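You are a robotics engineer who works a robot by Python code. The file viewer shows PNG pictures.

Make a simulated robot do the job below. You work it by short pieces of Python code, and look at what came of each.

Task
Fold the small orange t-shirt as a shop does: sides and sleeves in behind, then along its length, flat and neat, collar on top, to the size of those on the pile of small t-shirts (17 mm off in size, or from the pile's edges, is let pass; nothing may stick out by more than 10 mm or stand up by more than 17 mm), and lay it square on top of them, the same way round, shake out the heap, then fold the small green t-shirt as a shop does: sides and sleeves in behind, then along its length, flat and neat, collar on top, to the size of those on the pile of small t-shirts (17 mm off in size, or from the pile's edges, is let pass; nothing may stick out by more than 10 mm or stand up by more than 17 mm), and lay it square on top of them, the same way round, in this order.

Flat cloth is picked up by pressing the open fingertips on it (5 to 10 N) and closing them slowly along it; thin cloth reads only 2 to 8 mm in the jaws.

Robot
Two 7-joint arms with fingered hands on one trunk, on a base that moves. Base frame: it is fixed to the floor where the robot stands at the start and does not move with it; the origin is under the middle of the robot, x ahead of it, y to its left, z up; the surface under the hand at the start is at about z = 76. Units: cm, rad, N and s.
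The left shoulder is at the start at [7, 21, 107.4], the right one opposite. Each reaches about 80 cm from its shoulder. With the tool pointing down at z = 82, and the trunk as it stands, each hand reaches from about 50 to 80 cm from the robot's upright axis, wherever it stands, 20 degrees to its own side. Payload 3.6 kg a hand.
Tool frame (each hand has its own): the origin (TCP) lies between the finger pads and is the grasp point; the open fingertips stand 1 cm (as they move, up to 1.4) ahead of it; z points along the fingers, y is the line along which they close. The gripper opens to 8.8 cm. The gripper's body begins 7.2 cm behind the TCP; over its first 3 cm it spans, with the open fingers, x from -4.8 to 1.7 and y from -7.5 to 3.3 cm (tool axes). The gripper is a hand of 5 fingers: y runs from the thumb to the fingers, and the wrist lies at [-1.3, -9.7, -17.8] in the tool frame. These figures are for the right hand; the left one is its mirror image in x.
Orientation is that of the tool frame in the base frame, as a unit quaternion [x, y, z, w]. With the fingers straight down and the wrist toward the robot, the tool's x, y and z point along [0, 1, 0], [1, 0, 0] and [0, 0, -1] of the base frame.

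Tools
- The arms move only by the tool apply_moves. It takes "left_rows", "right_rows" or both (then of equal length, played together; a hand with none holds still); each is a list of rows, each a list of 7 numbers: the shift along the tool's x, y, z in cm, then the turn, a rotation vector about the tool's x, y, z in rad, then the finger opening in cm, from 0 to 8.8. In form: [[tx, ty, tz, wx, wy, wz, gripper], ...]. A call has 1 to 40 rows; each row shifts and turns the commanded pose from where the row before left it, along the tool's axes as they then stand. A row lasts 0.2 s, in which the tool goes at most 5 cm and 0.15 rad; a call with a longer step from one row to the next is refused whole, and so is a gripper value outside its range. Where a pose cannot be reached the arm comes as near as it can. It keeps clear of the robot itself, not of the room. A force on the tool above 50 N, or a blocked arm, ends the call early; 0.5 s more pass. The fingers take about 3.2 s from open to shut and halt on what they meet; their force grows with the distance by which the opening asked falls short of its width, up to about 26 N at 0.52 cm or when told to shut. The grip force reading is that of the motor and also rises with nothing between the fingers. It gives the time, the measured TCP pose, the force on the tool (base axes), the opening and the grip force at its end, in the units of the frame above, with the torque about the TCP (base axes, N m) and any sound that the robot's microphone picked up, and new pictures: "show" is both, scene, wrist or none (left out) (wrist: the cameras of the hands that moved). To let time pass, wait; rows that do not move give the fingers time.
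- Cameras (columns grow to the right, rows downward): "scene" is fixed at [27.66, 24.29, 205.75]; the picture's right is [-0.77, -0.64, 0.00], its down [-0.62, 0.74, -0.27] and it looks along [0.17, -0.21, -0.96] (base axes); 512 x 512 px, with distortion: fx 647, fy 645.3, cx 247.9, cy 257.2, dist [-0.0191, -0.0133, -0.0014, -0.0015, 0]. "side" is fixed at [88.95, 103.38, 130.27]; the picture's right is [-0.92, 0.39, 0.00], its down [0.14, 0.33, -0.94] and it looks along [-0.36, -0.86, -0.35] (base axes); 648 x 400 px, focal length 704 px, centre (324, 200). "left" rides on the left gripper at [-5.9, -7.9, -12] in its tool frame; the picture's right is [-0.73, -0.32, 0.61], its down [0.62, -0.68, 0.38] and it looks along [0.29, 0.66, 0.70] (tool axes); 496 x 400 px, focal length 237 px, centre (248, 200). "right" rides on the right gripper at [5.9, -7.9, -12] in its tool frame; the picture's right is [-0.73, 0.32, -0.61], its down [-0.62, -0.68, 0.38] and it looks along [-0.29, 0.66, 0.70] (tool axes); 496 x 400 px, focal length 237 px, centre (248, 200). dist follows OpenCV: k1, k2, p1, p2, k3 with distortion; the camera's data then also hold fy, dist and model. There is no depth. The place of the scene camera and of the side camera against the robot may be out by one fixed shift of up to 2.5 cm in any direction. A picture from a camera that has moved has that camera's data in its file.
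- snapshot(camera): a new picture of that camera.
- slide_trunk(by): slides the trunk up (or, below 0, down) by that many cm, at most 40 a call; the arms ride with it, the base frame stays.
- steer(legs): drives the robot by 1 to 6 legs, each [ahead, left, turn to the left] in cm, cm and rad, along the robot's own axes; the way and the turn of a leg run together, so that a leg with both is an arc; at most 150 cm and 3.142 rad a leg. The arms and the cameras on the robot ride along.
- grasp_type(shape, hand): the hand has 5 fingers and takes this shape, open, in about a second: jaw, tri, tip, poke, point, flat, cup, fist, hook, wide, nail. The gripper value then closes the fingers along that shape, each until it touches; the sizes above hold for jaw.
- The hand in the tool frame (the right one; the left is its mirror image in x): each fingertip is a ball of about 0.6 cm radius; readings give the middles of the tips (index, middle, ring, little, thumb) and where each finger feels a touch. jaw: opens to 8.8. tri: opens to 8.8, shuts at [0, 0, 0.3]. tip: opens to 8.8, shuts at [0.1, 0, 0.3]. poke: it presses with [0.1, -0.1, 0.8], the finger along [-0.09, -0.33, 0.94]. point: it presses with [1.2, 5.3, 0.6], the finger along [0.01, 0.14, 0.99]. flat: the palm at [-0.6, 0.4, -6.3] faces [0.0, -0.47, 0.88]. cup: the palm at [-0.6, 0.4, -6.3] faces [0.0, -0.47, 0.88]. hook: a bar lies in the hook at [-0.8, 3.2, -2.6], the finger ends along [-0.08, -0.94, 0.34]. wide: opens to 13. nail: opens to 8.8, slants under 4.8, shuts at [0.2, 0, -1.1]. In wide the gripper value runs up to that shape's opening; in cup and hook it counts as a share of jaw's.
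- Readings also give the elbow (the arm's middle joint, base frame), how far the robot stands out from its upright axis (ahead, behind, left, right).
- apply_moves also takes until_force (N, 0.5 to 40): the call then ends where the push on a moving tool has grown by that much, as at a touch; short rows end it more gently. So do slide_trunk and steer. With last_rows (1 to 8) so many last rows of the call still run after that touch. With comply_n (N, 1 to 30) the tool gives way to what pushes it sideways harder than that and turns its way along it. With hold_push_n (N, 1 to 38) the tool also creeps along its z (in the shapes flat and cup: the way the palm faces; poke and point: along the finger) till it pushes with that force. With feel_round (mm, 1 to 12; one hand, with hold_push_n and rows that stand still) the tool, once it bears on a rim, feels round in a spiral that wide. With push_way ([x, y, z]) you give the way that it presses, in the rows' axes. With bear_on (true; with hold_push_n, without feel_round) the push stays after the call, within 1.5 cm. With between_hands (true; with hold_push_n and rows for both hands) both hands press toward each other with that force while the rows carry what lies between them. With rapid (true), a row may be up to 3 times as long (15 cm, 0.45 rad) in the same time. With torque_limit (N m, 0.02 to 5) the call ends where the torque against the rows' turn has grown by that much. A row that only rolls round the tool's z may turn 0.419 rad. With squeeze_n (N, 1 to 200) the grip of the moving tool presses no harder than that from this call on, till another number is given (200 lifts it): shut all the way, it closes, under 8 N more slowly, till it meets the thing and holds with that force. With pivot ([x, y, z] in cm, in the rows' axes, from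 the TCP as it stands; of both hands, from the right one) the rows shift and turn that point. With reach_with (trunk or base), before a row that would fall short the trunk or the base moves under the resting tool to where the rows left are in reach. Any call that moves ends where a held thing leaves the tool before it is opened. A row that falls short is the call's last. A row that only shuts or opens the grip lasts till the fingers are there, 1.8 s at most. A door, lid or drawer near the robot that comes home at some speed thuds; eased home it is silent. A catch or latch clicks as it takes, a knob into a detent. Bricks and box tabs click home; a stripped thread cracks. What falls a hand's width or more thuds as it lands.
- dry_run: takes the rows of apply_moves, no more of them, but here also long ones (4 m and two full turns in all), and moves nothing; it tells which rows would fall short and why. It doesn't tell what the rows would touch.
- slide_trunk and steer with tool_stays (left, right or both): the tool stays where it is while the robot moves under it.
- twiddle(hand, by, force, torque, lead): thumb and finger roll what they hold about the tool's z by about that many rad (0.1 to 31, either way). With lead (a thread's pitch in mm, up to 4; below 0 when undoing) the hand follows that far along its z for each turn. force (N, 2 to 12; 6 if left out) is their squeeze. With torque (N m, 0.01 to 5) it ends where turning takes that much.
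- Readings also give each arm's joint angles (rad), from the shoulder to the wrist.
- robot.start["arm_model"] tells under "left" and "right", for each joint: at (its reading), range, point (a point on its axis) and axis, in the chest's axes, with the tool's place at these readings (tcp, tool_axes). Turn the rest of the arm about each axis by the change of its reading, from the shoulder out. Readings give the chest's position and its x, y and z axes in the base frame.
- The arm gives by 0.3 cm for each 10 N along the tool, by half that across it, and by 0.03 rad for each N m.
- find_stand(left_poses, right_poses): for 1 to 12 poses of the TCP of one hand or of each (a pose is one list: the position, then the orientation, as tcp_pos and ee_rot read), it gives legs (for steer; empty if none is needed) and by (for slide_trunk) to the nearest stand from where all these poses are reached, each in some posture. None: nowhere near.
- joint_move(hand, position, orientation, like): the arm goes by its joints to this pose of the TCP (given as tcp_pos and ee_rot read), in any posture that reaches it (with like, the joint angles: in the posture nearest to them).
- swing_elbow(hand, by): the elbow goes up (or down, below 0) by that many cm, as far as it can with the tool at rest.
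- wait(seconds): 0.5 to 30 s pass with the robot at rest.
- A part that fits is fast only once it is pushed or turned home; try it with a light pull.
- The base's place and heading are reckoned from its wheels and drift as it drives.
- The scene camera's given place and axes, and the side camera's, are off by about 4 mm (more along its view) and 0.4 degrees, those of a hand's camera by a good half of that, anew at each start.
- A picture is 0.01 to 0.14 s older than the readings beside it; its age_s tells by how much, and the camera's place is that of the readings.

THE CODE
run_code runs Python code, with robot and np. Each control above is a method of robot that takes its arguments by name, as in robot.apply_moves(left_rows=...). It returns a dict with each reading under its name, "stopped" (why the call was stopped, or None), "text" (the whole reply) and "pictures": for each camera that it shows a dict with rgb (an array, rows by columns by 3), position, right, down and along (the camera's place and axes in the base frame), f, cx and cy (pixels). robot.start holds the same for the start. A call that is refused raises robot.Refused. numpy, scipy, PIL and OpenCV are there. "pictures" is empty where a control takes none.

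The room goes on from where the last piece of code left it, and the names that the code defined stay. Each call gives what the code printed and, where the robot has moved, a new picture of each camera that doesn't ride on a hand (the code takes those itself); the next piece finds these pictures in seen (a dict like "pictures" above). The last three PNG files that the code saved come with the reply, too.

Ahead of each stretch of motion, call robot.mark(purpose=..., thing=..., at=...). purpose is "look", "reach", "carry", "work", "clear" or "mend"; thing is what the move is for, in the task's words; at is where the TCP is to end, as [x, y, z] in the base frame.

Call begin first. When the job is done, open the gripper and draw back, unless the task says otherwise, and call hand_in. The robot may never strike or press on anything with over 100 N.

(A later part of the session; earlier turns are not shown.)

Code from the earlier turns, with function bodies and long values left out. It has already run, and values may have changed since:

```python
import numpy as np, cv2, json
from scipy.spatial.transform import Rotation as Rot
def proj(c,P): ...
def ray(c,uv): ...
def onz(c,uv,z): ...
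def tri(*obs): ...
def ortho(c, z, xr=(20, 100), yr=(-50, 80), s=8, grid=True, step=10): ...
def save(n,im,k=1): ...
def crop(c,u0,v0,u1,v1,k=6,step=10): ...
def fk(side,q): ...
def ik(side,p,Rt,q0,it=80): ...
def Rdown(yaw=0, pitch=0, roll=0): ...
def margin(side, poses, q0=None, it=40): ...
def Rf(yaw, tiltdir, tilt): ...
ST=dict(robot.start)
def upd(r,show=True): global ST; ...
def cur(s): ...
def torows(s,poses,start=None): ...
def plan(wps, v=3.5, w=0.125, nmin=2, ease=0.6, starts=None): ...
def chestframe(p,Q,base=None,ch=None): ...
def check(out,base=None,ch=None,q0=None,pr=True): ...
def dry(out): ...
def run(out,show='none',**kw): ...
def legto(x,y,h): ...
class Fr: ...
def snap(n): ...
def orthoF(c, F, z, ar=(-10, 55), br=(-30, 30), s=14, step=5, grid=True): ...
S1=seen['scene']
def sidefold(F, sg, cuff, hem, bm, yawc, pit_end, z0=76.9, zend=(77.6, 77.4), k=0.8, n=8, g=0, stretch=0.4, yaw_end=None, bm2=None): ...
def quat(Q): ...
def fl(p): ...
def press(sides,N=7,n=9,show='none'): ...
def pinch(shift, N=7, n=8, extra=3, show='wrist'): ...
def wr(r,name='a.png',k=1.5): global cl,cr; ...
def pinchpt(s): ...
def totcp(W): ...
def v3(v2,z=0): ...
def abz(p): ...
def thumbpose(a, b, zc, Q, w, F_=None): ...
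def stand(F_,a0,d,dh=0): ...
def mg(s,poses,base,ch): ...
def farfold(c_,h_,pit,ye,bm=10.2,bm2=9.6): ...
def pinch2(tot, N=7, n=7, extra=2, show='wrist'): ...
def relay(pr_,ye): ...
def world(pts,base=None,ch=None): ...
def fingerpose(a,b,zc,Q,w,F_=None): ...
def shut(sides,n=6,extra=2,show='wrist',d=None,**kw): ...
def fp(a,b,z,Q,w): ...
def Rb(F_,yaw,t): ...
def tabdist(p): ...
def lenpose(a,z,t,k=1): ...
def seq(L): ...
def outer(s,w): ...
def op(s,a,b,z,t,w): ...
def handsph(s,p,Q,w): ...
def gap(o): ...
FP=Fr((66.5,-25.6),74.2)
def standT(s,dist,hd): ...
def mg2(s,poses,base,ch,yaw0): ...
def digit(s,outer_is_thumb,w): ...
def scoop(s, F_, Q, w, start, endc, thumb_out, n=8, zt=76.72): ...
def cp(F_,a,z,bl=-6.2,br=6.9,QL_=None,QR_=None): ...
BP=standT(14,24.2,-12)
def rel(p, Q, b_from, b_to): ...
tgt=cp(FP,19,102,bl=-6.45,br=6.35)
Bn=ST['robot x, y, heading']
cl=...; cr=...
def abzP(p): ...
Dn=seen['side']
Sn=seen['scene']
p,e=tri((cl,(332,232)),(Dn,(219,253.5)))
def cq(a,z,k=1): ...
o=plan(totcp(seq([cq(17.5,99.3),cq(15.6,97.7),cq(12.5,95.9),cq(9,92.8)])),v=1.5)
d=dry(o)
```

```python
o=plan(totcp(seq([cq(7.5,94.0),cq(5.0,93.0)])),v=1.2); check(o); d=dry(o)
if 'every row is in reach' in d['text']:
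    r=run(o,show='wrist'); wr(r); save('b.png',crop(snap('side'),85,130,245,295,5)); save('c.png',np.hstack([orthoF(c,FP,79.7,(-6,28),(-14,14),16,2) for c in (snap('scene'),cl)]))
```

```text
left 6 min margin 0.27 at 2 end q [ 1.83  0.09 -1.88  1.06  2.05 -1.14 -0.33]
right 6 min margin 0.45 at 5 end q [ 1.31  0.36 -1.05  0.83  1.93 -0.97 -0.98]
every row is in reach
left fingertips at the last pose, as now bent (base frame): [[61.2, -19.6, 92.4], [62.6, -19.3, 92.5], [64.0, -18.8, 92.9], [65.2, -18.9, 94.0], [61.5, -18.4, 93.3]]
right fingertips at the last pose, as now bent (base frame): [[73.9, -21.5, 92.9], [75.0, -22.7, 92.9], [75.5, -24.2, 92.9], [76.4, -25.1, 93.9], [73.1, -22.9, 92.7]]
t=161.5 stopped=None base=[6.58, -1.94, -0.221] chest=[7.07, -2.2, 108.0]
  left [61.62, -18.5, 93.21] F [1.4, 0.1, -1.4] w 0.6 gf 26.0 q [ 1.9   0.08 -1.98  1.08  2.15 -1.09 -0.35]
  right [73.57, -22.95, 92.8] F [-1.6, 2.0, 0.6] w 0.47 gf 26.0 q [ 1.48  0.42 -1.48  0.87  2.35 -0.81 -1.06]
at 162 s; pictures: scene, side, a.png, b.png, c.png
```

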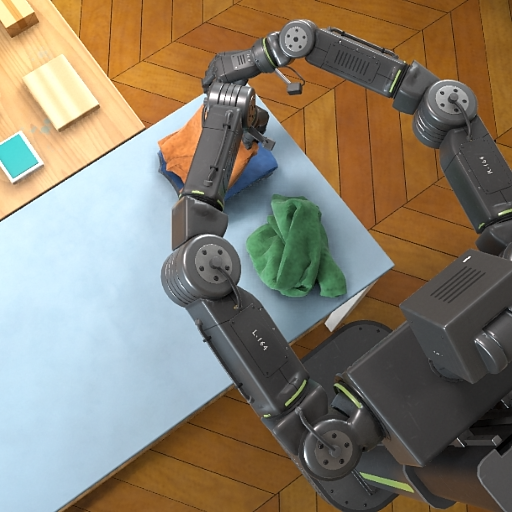

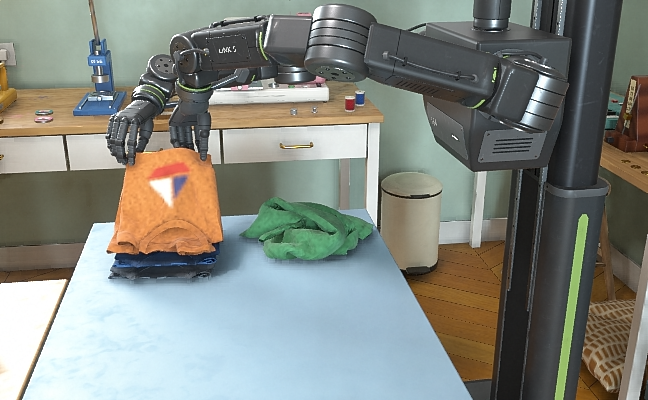

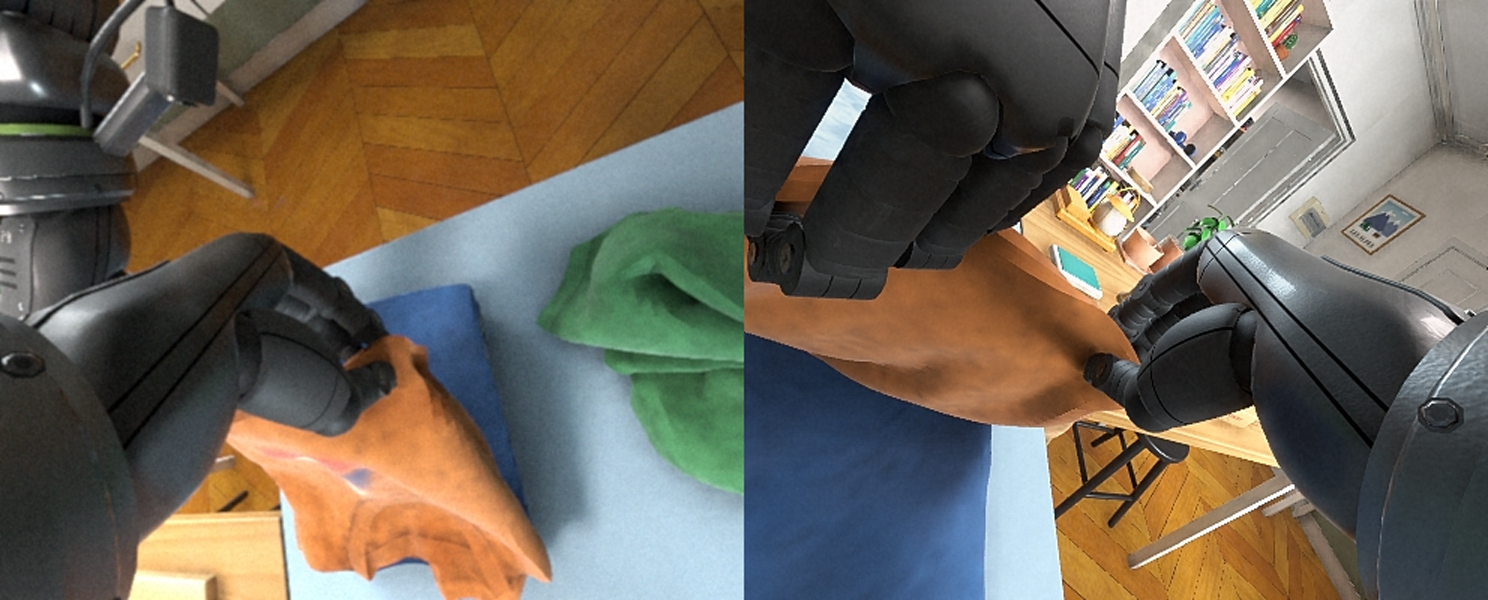

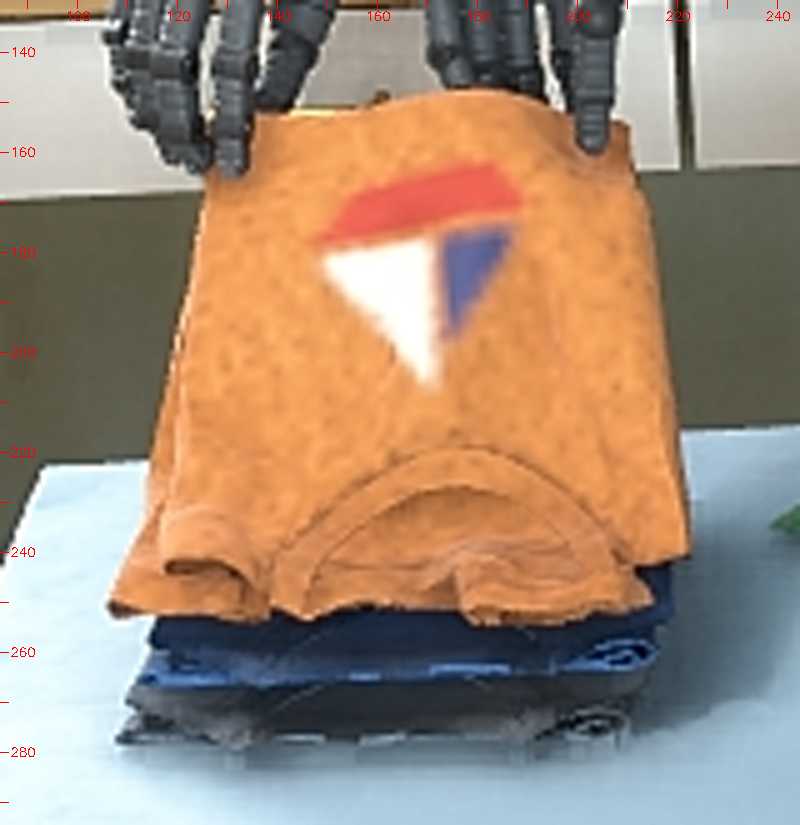

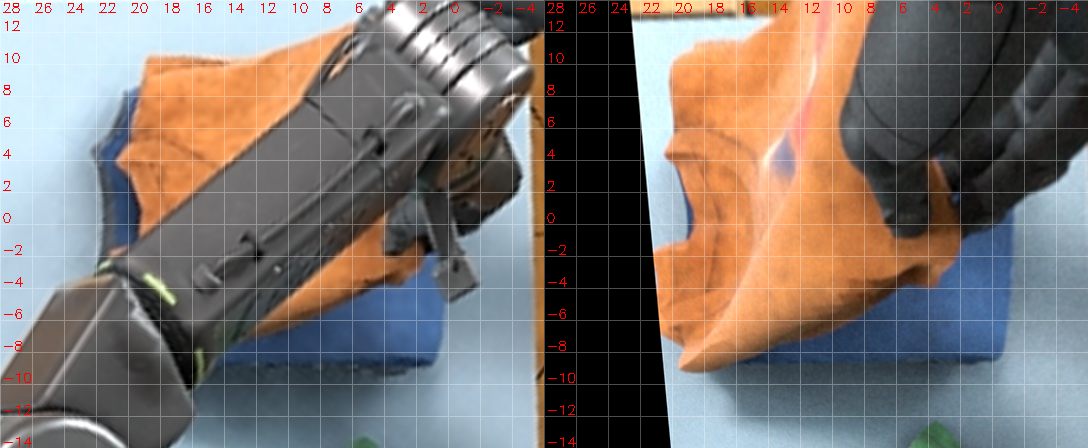

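```python
Dn=seen['side']; Sn=seen['scene']
save('a.png',crop(cl,180,290,380,400,5)); save('b.png',crop(Sn,145,100,215,200,9)); save('c.png',crop(Dn,95,210,235,285,8))
for nm,u,v in (('near shoulder',(367,387),(222,241)),('far neck',(246,387),(146,253)),('far shoulder',(206,372),(117.5,243.5))):
    p,e=tri((cl,u),(Dn,v)); print(nm,abzP(p),np.array(e))
```

```text
near shoulder [18.84 -9.55 81.1 ] [0.22 0.22]
far neck [20.07  3.31 80.38] [0.49 0.49]
far shoulder [18.29  7.99 81.59] [0.39 0.39]
at 162 s; pictures: a.png, b.png, c.png
```

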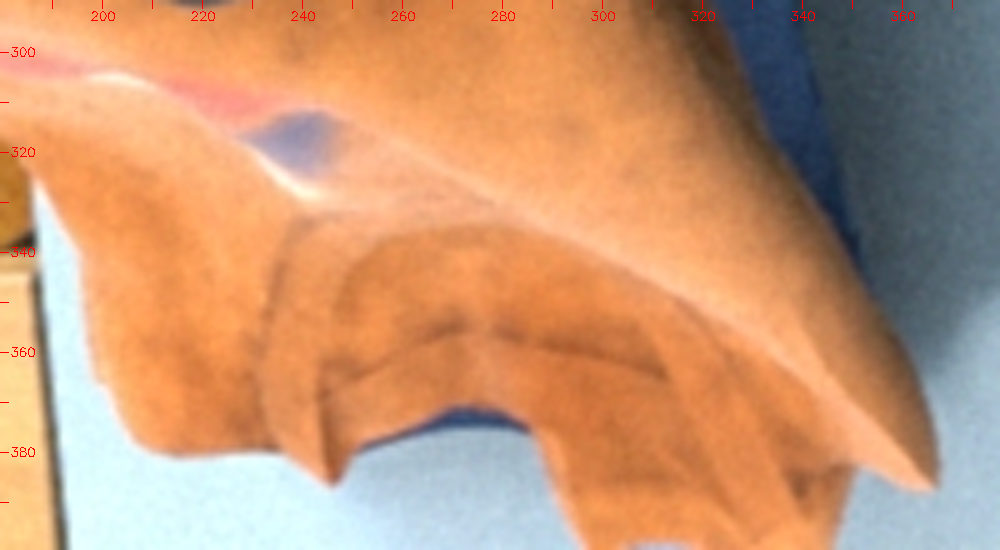

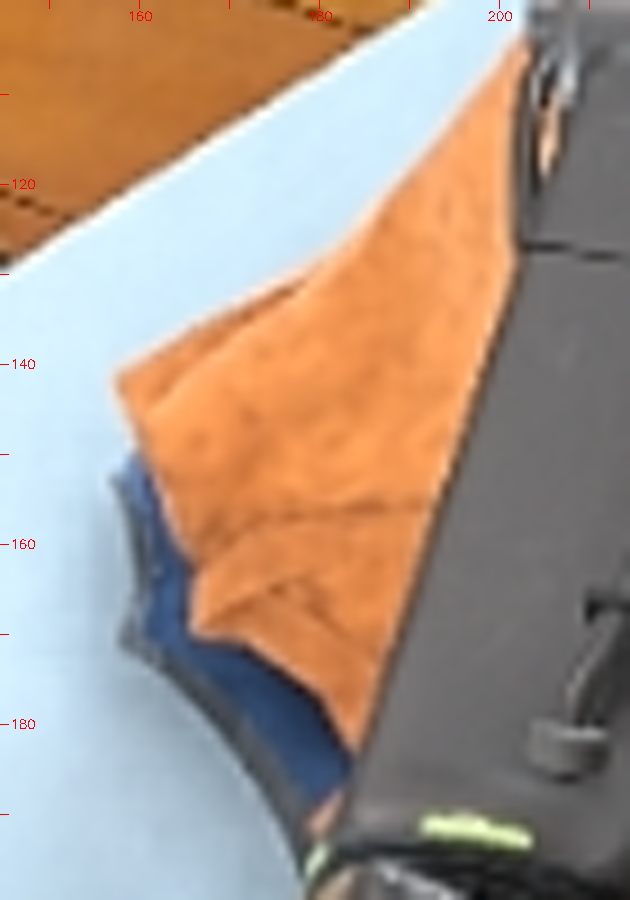

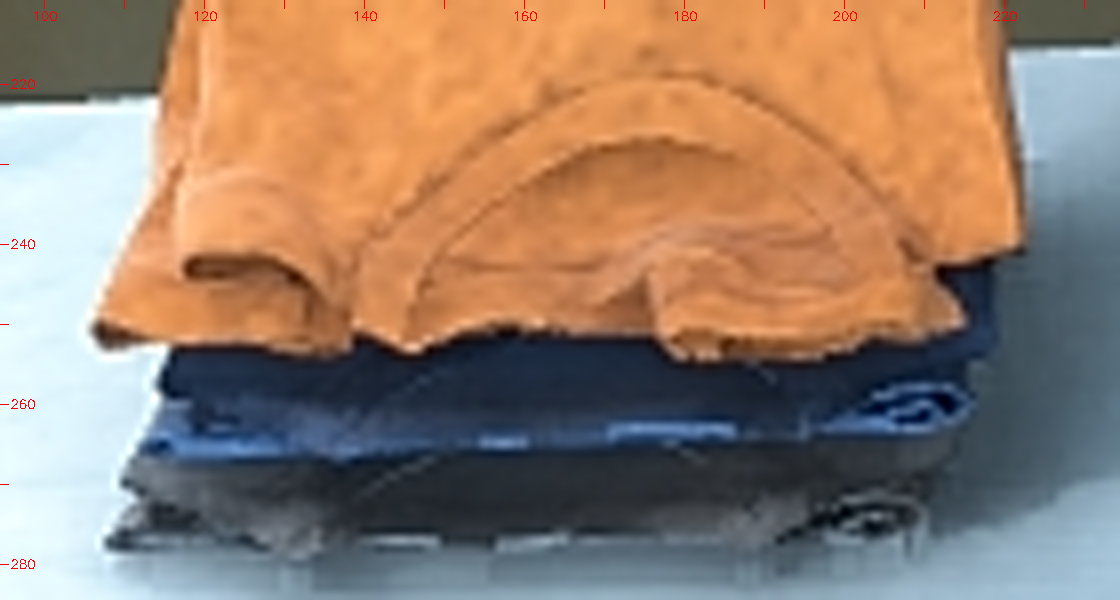

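```python
o=plan(totcp(seq([cq(3.4,90),cq(1.8,86),cq(.8,82.5),cq(.7,80.9)])),v=1.3); check(o); d=dry(o)
if 'every row is in reach' in d['text']:
    r=run(o,show='wrist'); wr(r); save('b.png',crop(snap('side'),85,170,245,295,6)); save('c.png',np.hstack([orthoF(c,FP,81,(-6,28),(-14,14),16,2) for c in (snap('scene'),cl)]))
```

```text
left 12 min margin 0.29 at 1 end q [ 1.53 -0.04 -1.78  0.9   1.76 -1.06 -0.3 ]
right 12 min margin 0.40 at 11 end q [ 1.12  0.29 -0.84  0.58  1.89 -1.02 -1.34]
every row is in reach
left fingertips at the last pose, as now bent (base frame): [[60.0, -23.8, 80.3], [61.4, -23.5, 80.4], [62.8, -23.0, 80.8], [64.1, -23.1, 81.9], [60.4, -22.6, 81.2]]
right fingertips at the last pose, as now bent (base frame): [[72.7, -25.6, 80.7], [73.8, -26.9, 80.7], [74.3, -28.3, 80.8], [75.2, -29.3, 81.8], [71.9, -27.0, 80.6]]
t=164.4 stopped=None base=[6.58, -1.94, -0.221] chest=[6.71, -2.08, 108.03]
  left [60.34, -22.82, 81.67] F [1.7, -0.2, 11.1] w 0.57 gf 26.1 q [ 1.58 -0.05 -1.85  0.91  1.86 -1.03 -0.31]
  right [72.33, -27.15, 81.42] F [-0.8, 0.7, 15.8] w 0.47 gf 26.1 q [ 1.26  0.38 -1.38  0.63  2.44 -0.87 -1.41]
at 167 s; pictures: scene, side, a.png, b.png, c.png
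```

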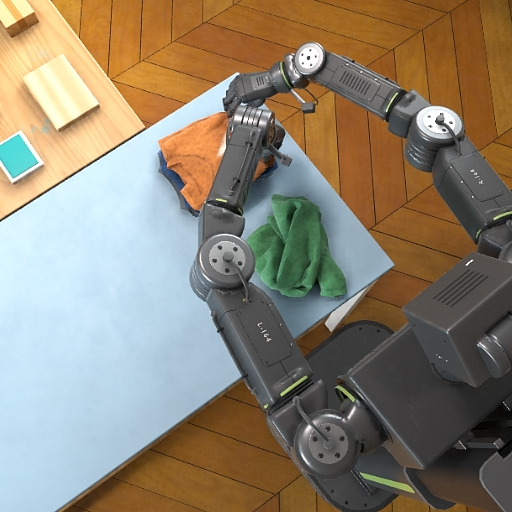

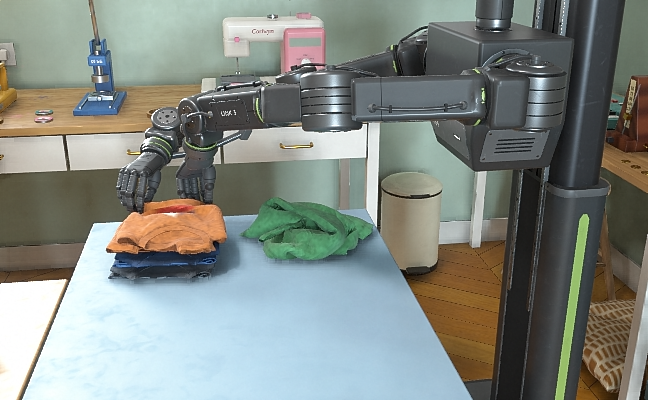

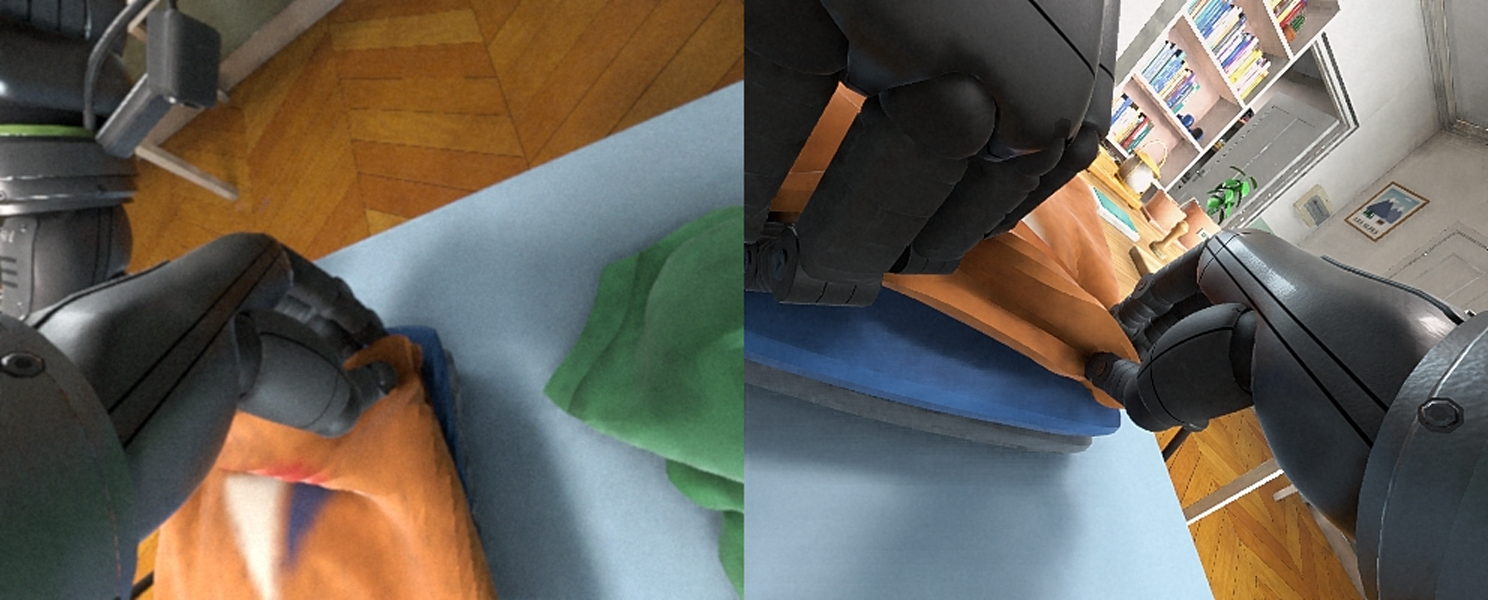

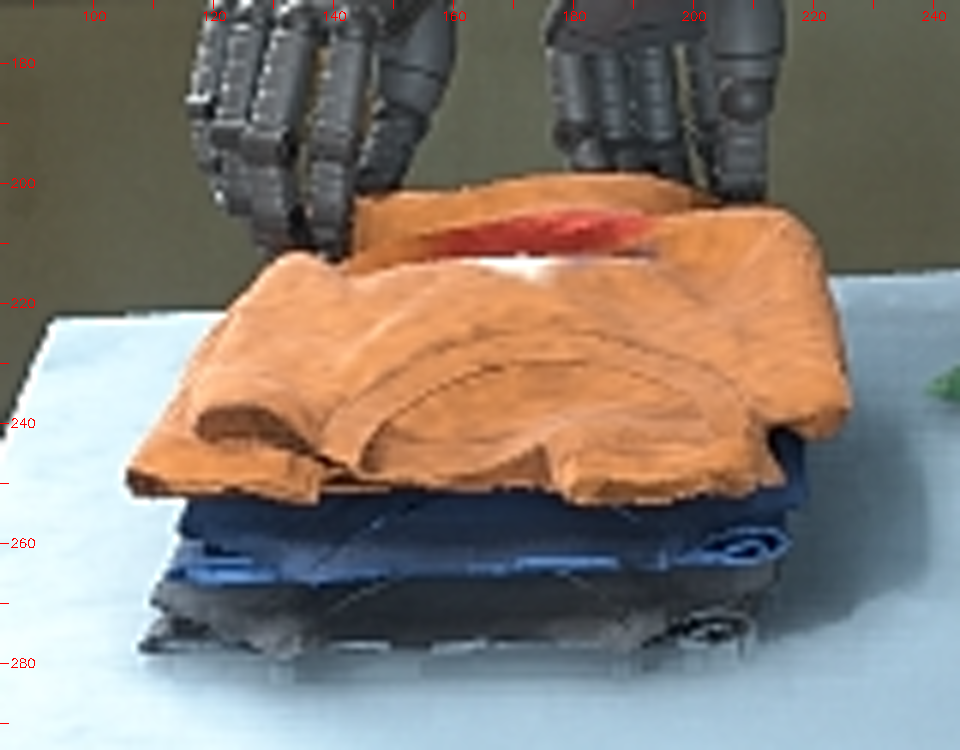

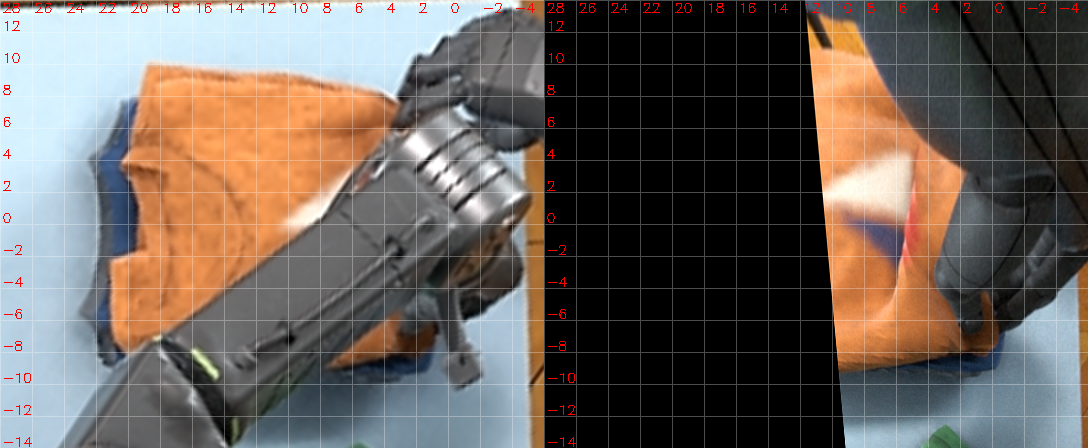

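```python
def cw(a,z,w,bl=-6.4,br=6.3): return {s:(v[0],v[1],w) for s,v in cp(FP,a,z,bl=bl,br=br).items()}
L=[cw(.7,81.9,0),cw(-.2,82.5,2.4),cw(-1.6,83.5,3.2),cw(-1.0,88,3.2)]
L.append({'left':(FP.P(12,-9,94),FP.R(-45,-5),3.2),'right':(FP.P(-1,3,92),FP.R(55,15),3.2)})
o=plan(totcp(seq(L)),v=2.0); check(o); d=dry(o); print(gap(o).min())
if 'every row is in reach' in d['text']:
    robot.mark(purpose='clear',thing='folded orange t-shirt',at=fl(o['right'][-1][0]))
    r=run(o,show='wrist'); wr(r); save('b.png',crop(snap('side'),85,170,245,295,6)); save('c.png',np.hstack([orthoF(c,FP,81.5,(-4,25),(-13,13),16,2) for c in (snap('scene'),cl,cr)]))
```

```text
left 18 min margin 0.28 at 8 end q [ 1.79  0.54 -1.73  1.65  1.6  -0.97  0.3 ]
right 18 min margin 0.37 at 8 end q [ 1.32  0.63 -1.18  1.28  1.63 -0.88 -0.42]
every row is in reach
left fingertips at the last pose, as now bent (base frame): [[61.0, -12.3, 93.0], [62.1, -11.5, 93.0], [63.3, -10.4, 93.3], [64.3, -9.9, 94.4], [60.8, -10.8, 93.6]]
right fingertips at the last pose, as now bent (base frame): [[69.4, -26.3, 90.9], [70.1, -27.7, 90.9], [70.4, -29.2, 91.2], [71.2, -30.3, 92.2], [68.4, -27.4, 91.2]]
3.362998648631418
t=176.0 stopped=None base=[6.58, -1.94, -0.221] chest=[7.03, -2.14, 108.03]
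  left [60.85, -10.99, 93.51] F [-0.4, -0.6, -0.4] w 3.2 gf 0.1 q [ 1.72  0.55 -1.64  1.66  1.53 -1.03  0.3 ]
  right [68.78, -27.61, 91.09] F [0.1, 0.4, 0.3] w 3.25 gf 0.1 q [ 1.66  0.66 -1.78  1.29  2.08 -0.59 -0.52]
at 176 s; pictures: scene, side, a.png, b.png, c.png
```

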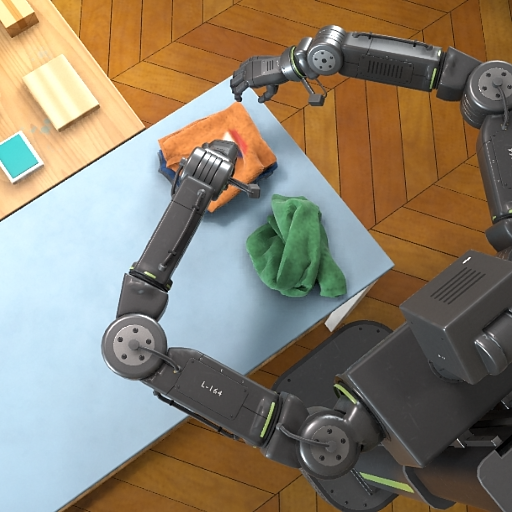

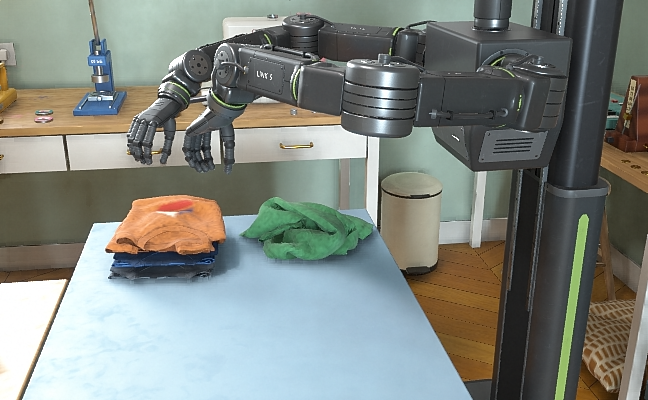

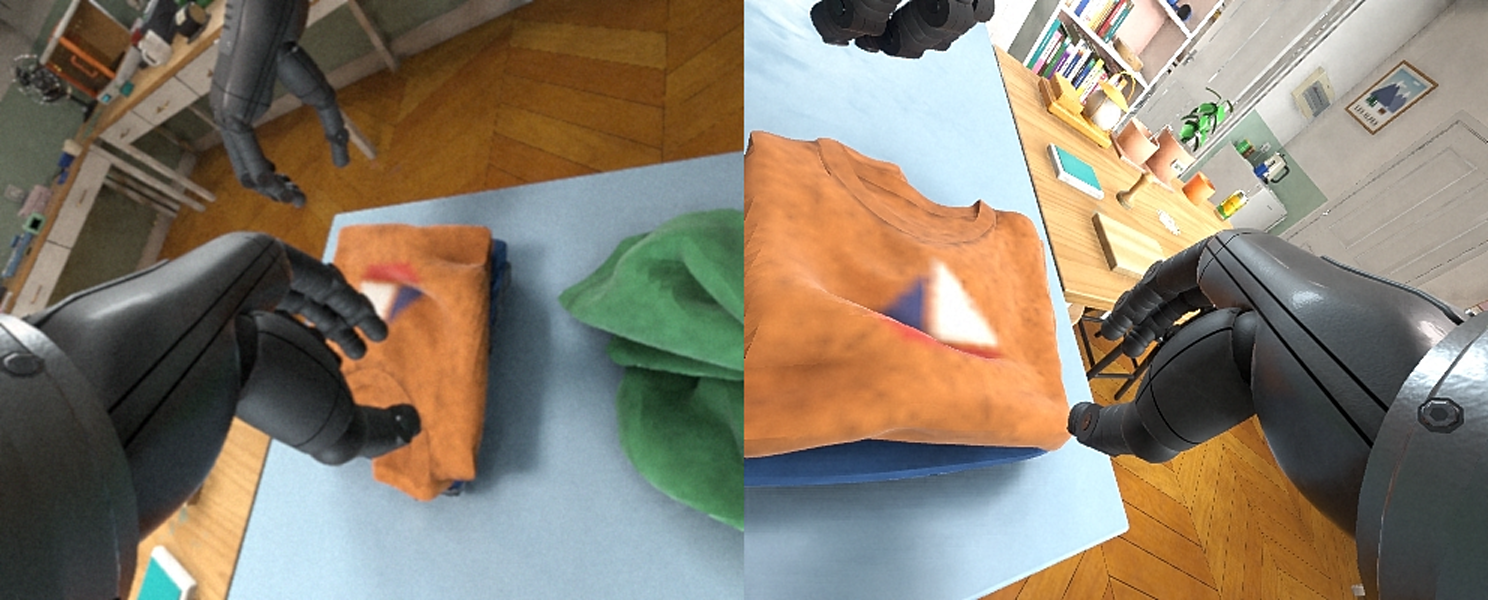

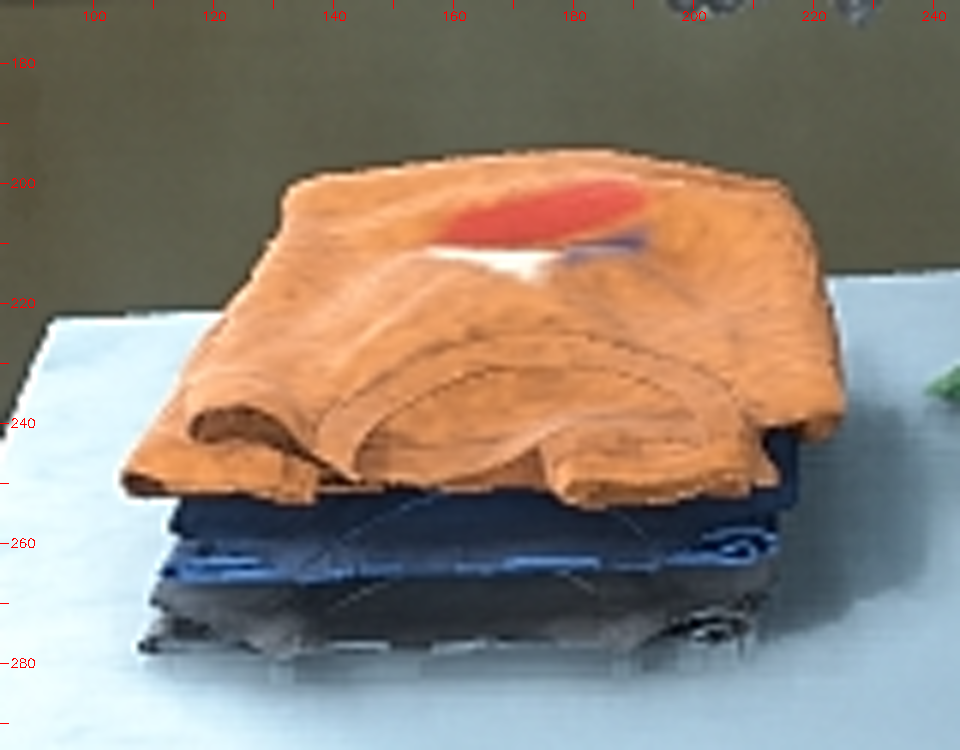

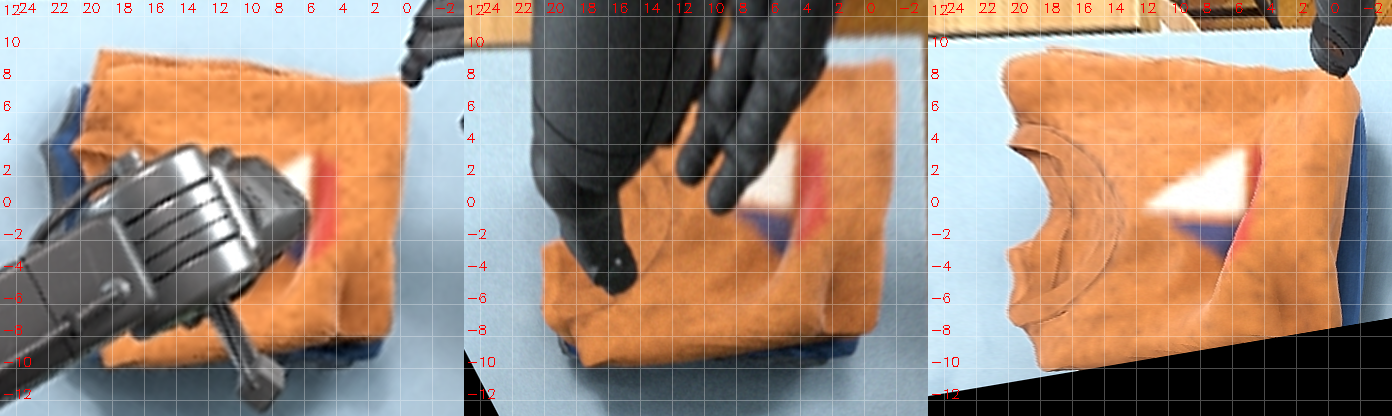

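```python
Dn=seen['side']; Sn=seen['scene']
save('a.png',crop(cr,0,70,240,330,4)); save('b.png',crop(cl,210,130,360,350,4)); save('c.png',crop(Sn,145,90,290,230,6))
for ch in (108,102):
  for yaw in (0,-18,-35):
    print(ch,yaw,[round(float(margin('left',[chestframe(fingerpose(16,11.3,80.7,FP.R(yaw,p),3.5,FP),FP.R(yaw,p),None,ch)],ST['left_joint angles'],80)[0][0]),2) for p in (0,-8,-15,-22)])
```

```text
108 0 [0.44, -0.96, -2.69, -4.64]
108 -18 [0.45, -1.25, -3.0, -4.95]
108 -35 [-0.72, -2.29, -3.87, -5.57]
102 0 [0.45, -0.6, -2.33, -4.31]
102 -18 [0.52, -0.89, -2.68, -4.66]
102 -35 [-0.25, -1.88, -3.48, -5.26]
at 176 s; pictures: a.png, b.png, c.png
```

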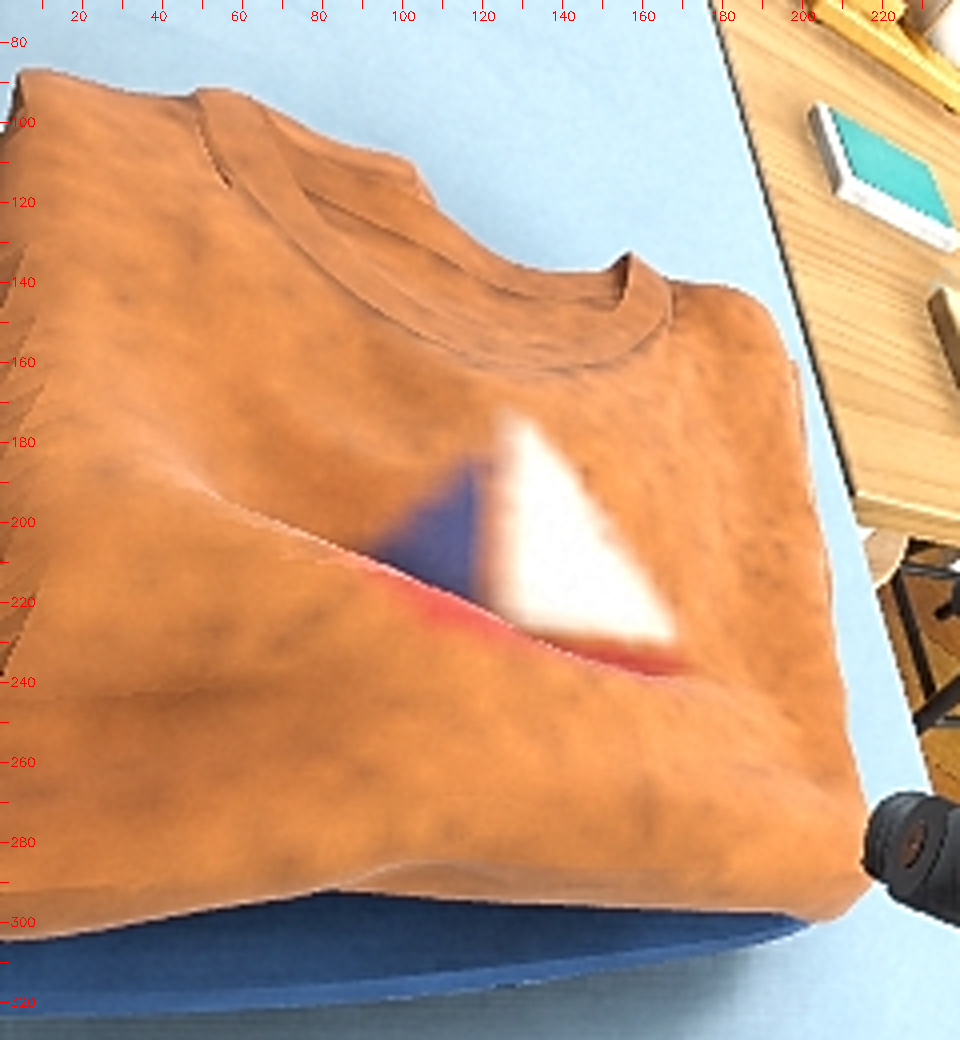

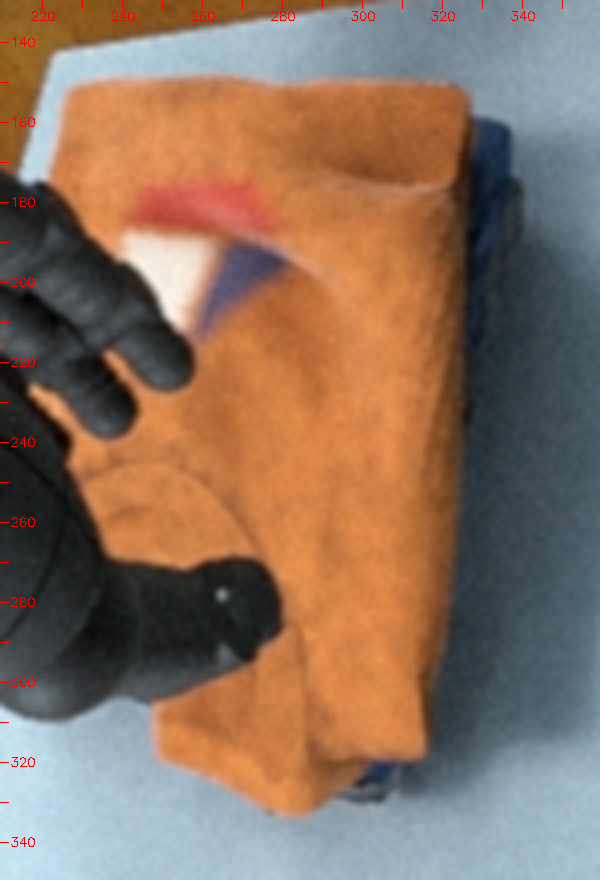

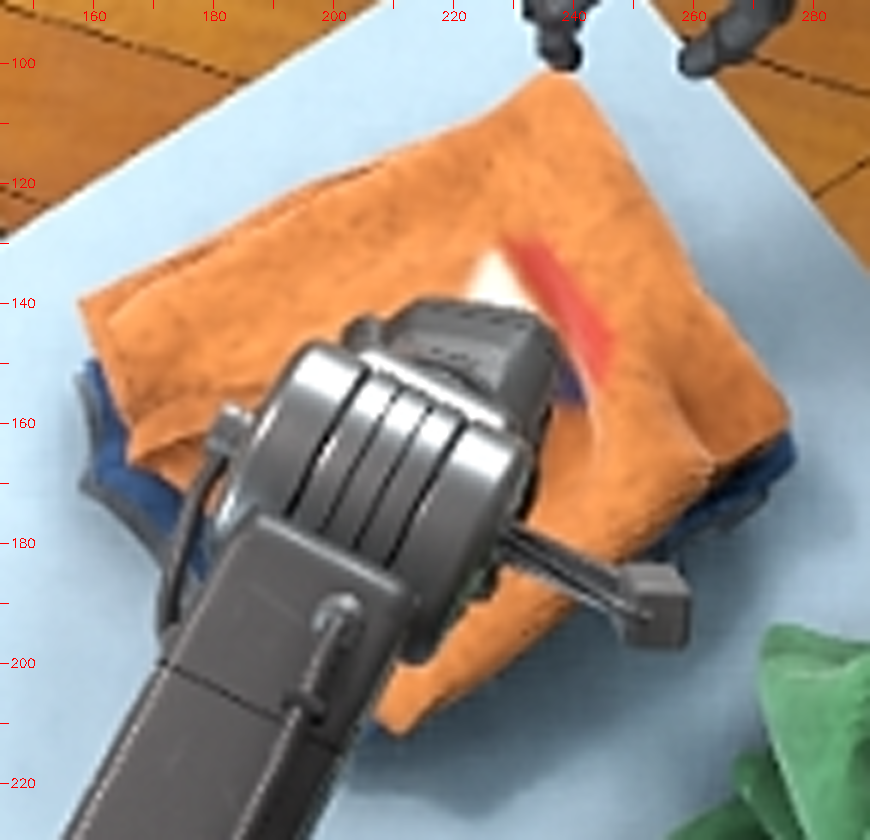

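```python
QRs=FP.R(12,24); ws=4.0
pRs,sr=scoop('right',FP,QRs,ws,(15.6,-11.0),(16.1,-8.5,81.5),True,n=8,zt=80.3)
QLp=FP.R(-55,22); wl=3.2
def tl(a,b,z): return (thumbpose(a,b,z,QLp,wl,FP),QLp,wl)
o=plan({'right':[(FP.P(6,-7,90),FP.R(30,20),3.6),(pRs+[0,0,3.5],QRs,ws),(pRs,QRs,ws)],
        'left':[(FP.P(19,5,90),FP.R(-52,14),wl),tl(17.3,11.5,84),tl(17.3,11.5,80.8)]},v=3)
check(o); print(gap(o).min())
n=len(sr); sl=[tl(17.3,11.5-2.0*min(1,(i+1)/7),80.8) for i in range(n)]
o2={'right':o['right']+sr,'left':o['left']+sl}; d=dry(o2); print(gap(o2).min())
if 'every row is in reach' in d['text'] and gap(o2).min()>1.5:
    robot.mark(purpose='mend',thing='folded orange t-shirt, square its top half and hem corner',at=fl(pRs))
    r=run(o2,show='wrist'); wr(r); save('b.png',crop(snap('side'),85,170,245,295,6)); save('c.png',np.hstack([orthoF(c,FP,81.5,(-4,25),(-13,13),16,2) for c in (snap('scene'),cl,cr)]))
```

```text
right 13 min margin 0.18 at 12 end q [ 1.62  0.14 -2.08  1.74  0.36 -1.24  1.97]
left 13 min margin -5.31 at 12 end q [ 1.35 -0.06 -0.94  0.05  2.01 -0.91 -1.48]
6.580092260622133
left hand would fall short: row 9, 10, 11, 13 (row 9: the arm is stretched; short by 1.1 cm and 0.017 rad; no clear posture reaches the last pose from here; it does with the base 10.0 cm ahead and 0.0 to the left; with reach_with the robot looks for a place from which the rows are in reach)
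left fingertips at the last pose, as now bent (base frame): [[81.3, -15.6, 82.4], [82.6, -15.1, 82.4], [83.9, -14.5, 82.7], [85.0, -14.0, 83.7], [80.4, -11.4, 80.8]]
right fingertips at the last pose, as now bent (base frame): [[64.3, -7.4, 81.8], [64.2, -8.8, 81.8], [64.0, -10.2, 82.1], [63.7, -11.5, 83.1], [60.2, -7.6, 80.0]]
6.580092260622133
at 176 s; pictures: scene, side
```

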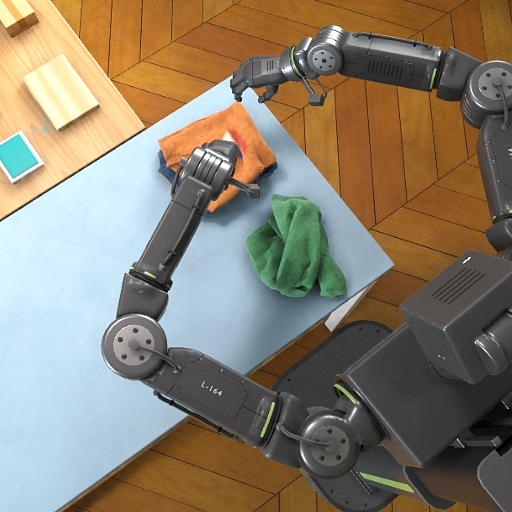

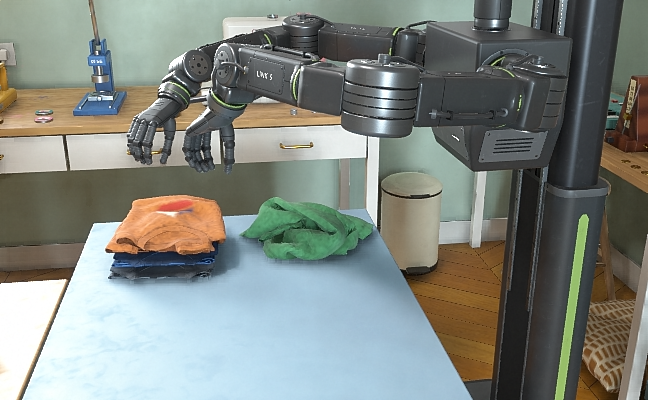

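```python
QLp=FP.R(-28,-7); wl=8.4
def tl(a,b,z): return (fingerpose(a,b,z,QLp,wl,FP),QLp,wl)
o=plan({'right':[(FP.P(6,-7,90),FP.R(30,20),3.6),(pRs+[0,0,3.5],QRs,ws),(pRs,QRs,ws)],
        'left':[(FP.P(19,3,90),FP.R(-35,-5),6),tl(16.8,11.7,84),tl(16.8,11.7,80.85)]},v=3)
check(o); n=len(sr); sl=[tl(16.8+.4*min(1,(i+1)/7),11.7-2.2*min(1,(i+1)/7),80.85) for i in range(n)]
o2={'right':o['right']+sr,'left':o['left']+sl}; d=dry(o2); print(gap(o2).min())
if 'every row is in reach' in d['text'] and gap(o2).min()>1.5:
    robot.mark(purpose='mend',thing='folded orange t-shirt, square its top half and hem corner',at=fl(pRs))
    r=run(o2,show='wrist'); wr(r); save('b.png',crop(snap('side'),85,170,245,295,6)); save('c.png',np.hstack([orthoF(c,FP,81.5,(-4,25),(-13,13),16,2) for c in (snap('scene'),cl,cr)]))
```

```text
right 13 min margin 0.18 at 12 end q [ 1.62  0.14 -2.08  1.74  0.36 -1.24  1.98]
left 13 min margin 0.17 at 12 end q [ 1.44 -0.03 -1.51  0.2   1.67 -0.96 -0.38]
every row is in reach
left fingertips at the last pose, as now bent (base frame): [[78.1, -10.2, 81.1], [79.1, -9.2, 81.1], [80.1, -8.2, 81.4], [81.2, -7.6, 82.4], [75.3, -6.8, 81.8]]
right fingertips at the last pose, as now bent (base frame): [[64.3, -7.4, 81.8], [64.2, -8.8, 81.8], [64.0, -10.2, 82.1], [63.7, -11.5, 83.1], [60.2, -7.6, 80.0]]
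5.792548952479572
t=182.3 stopped=None base=[6.58, -1.94, -0.221] chest=[7.0, -2.08, 108.06]
  left [76.92, -8.38, 81.68] F [0.1, 0.4, -0.5] w 7.93 gf 0.0 q [ 1.48  0.23 -1.68  0.74  1.63 -0.89 -0.05]
  right [62.12, -7.71, 81.36] F [-0.8, -0.7, 4.1] w 0.29 gf 25.9 q [ 1.44  0.21 -1.89  1.76  0.26 -1.32  1.78]
at 183 s; pictures: scene, side, a.png, b.png, c.png
```

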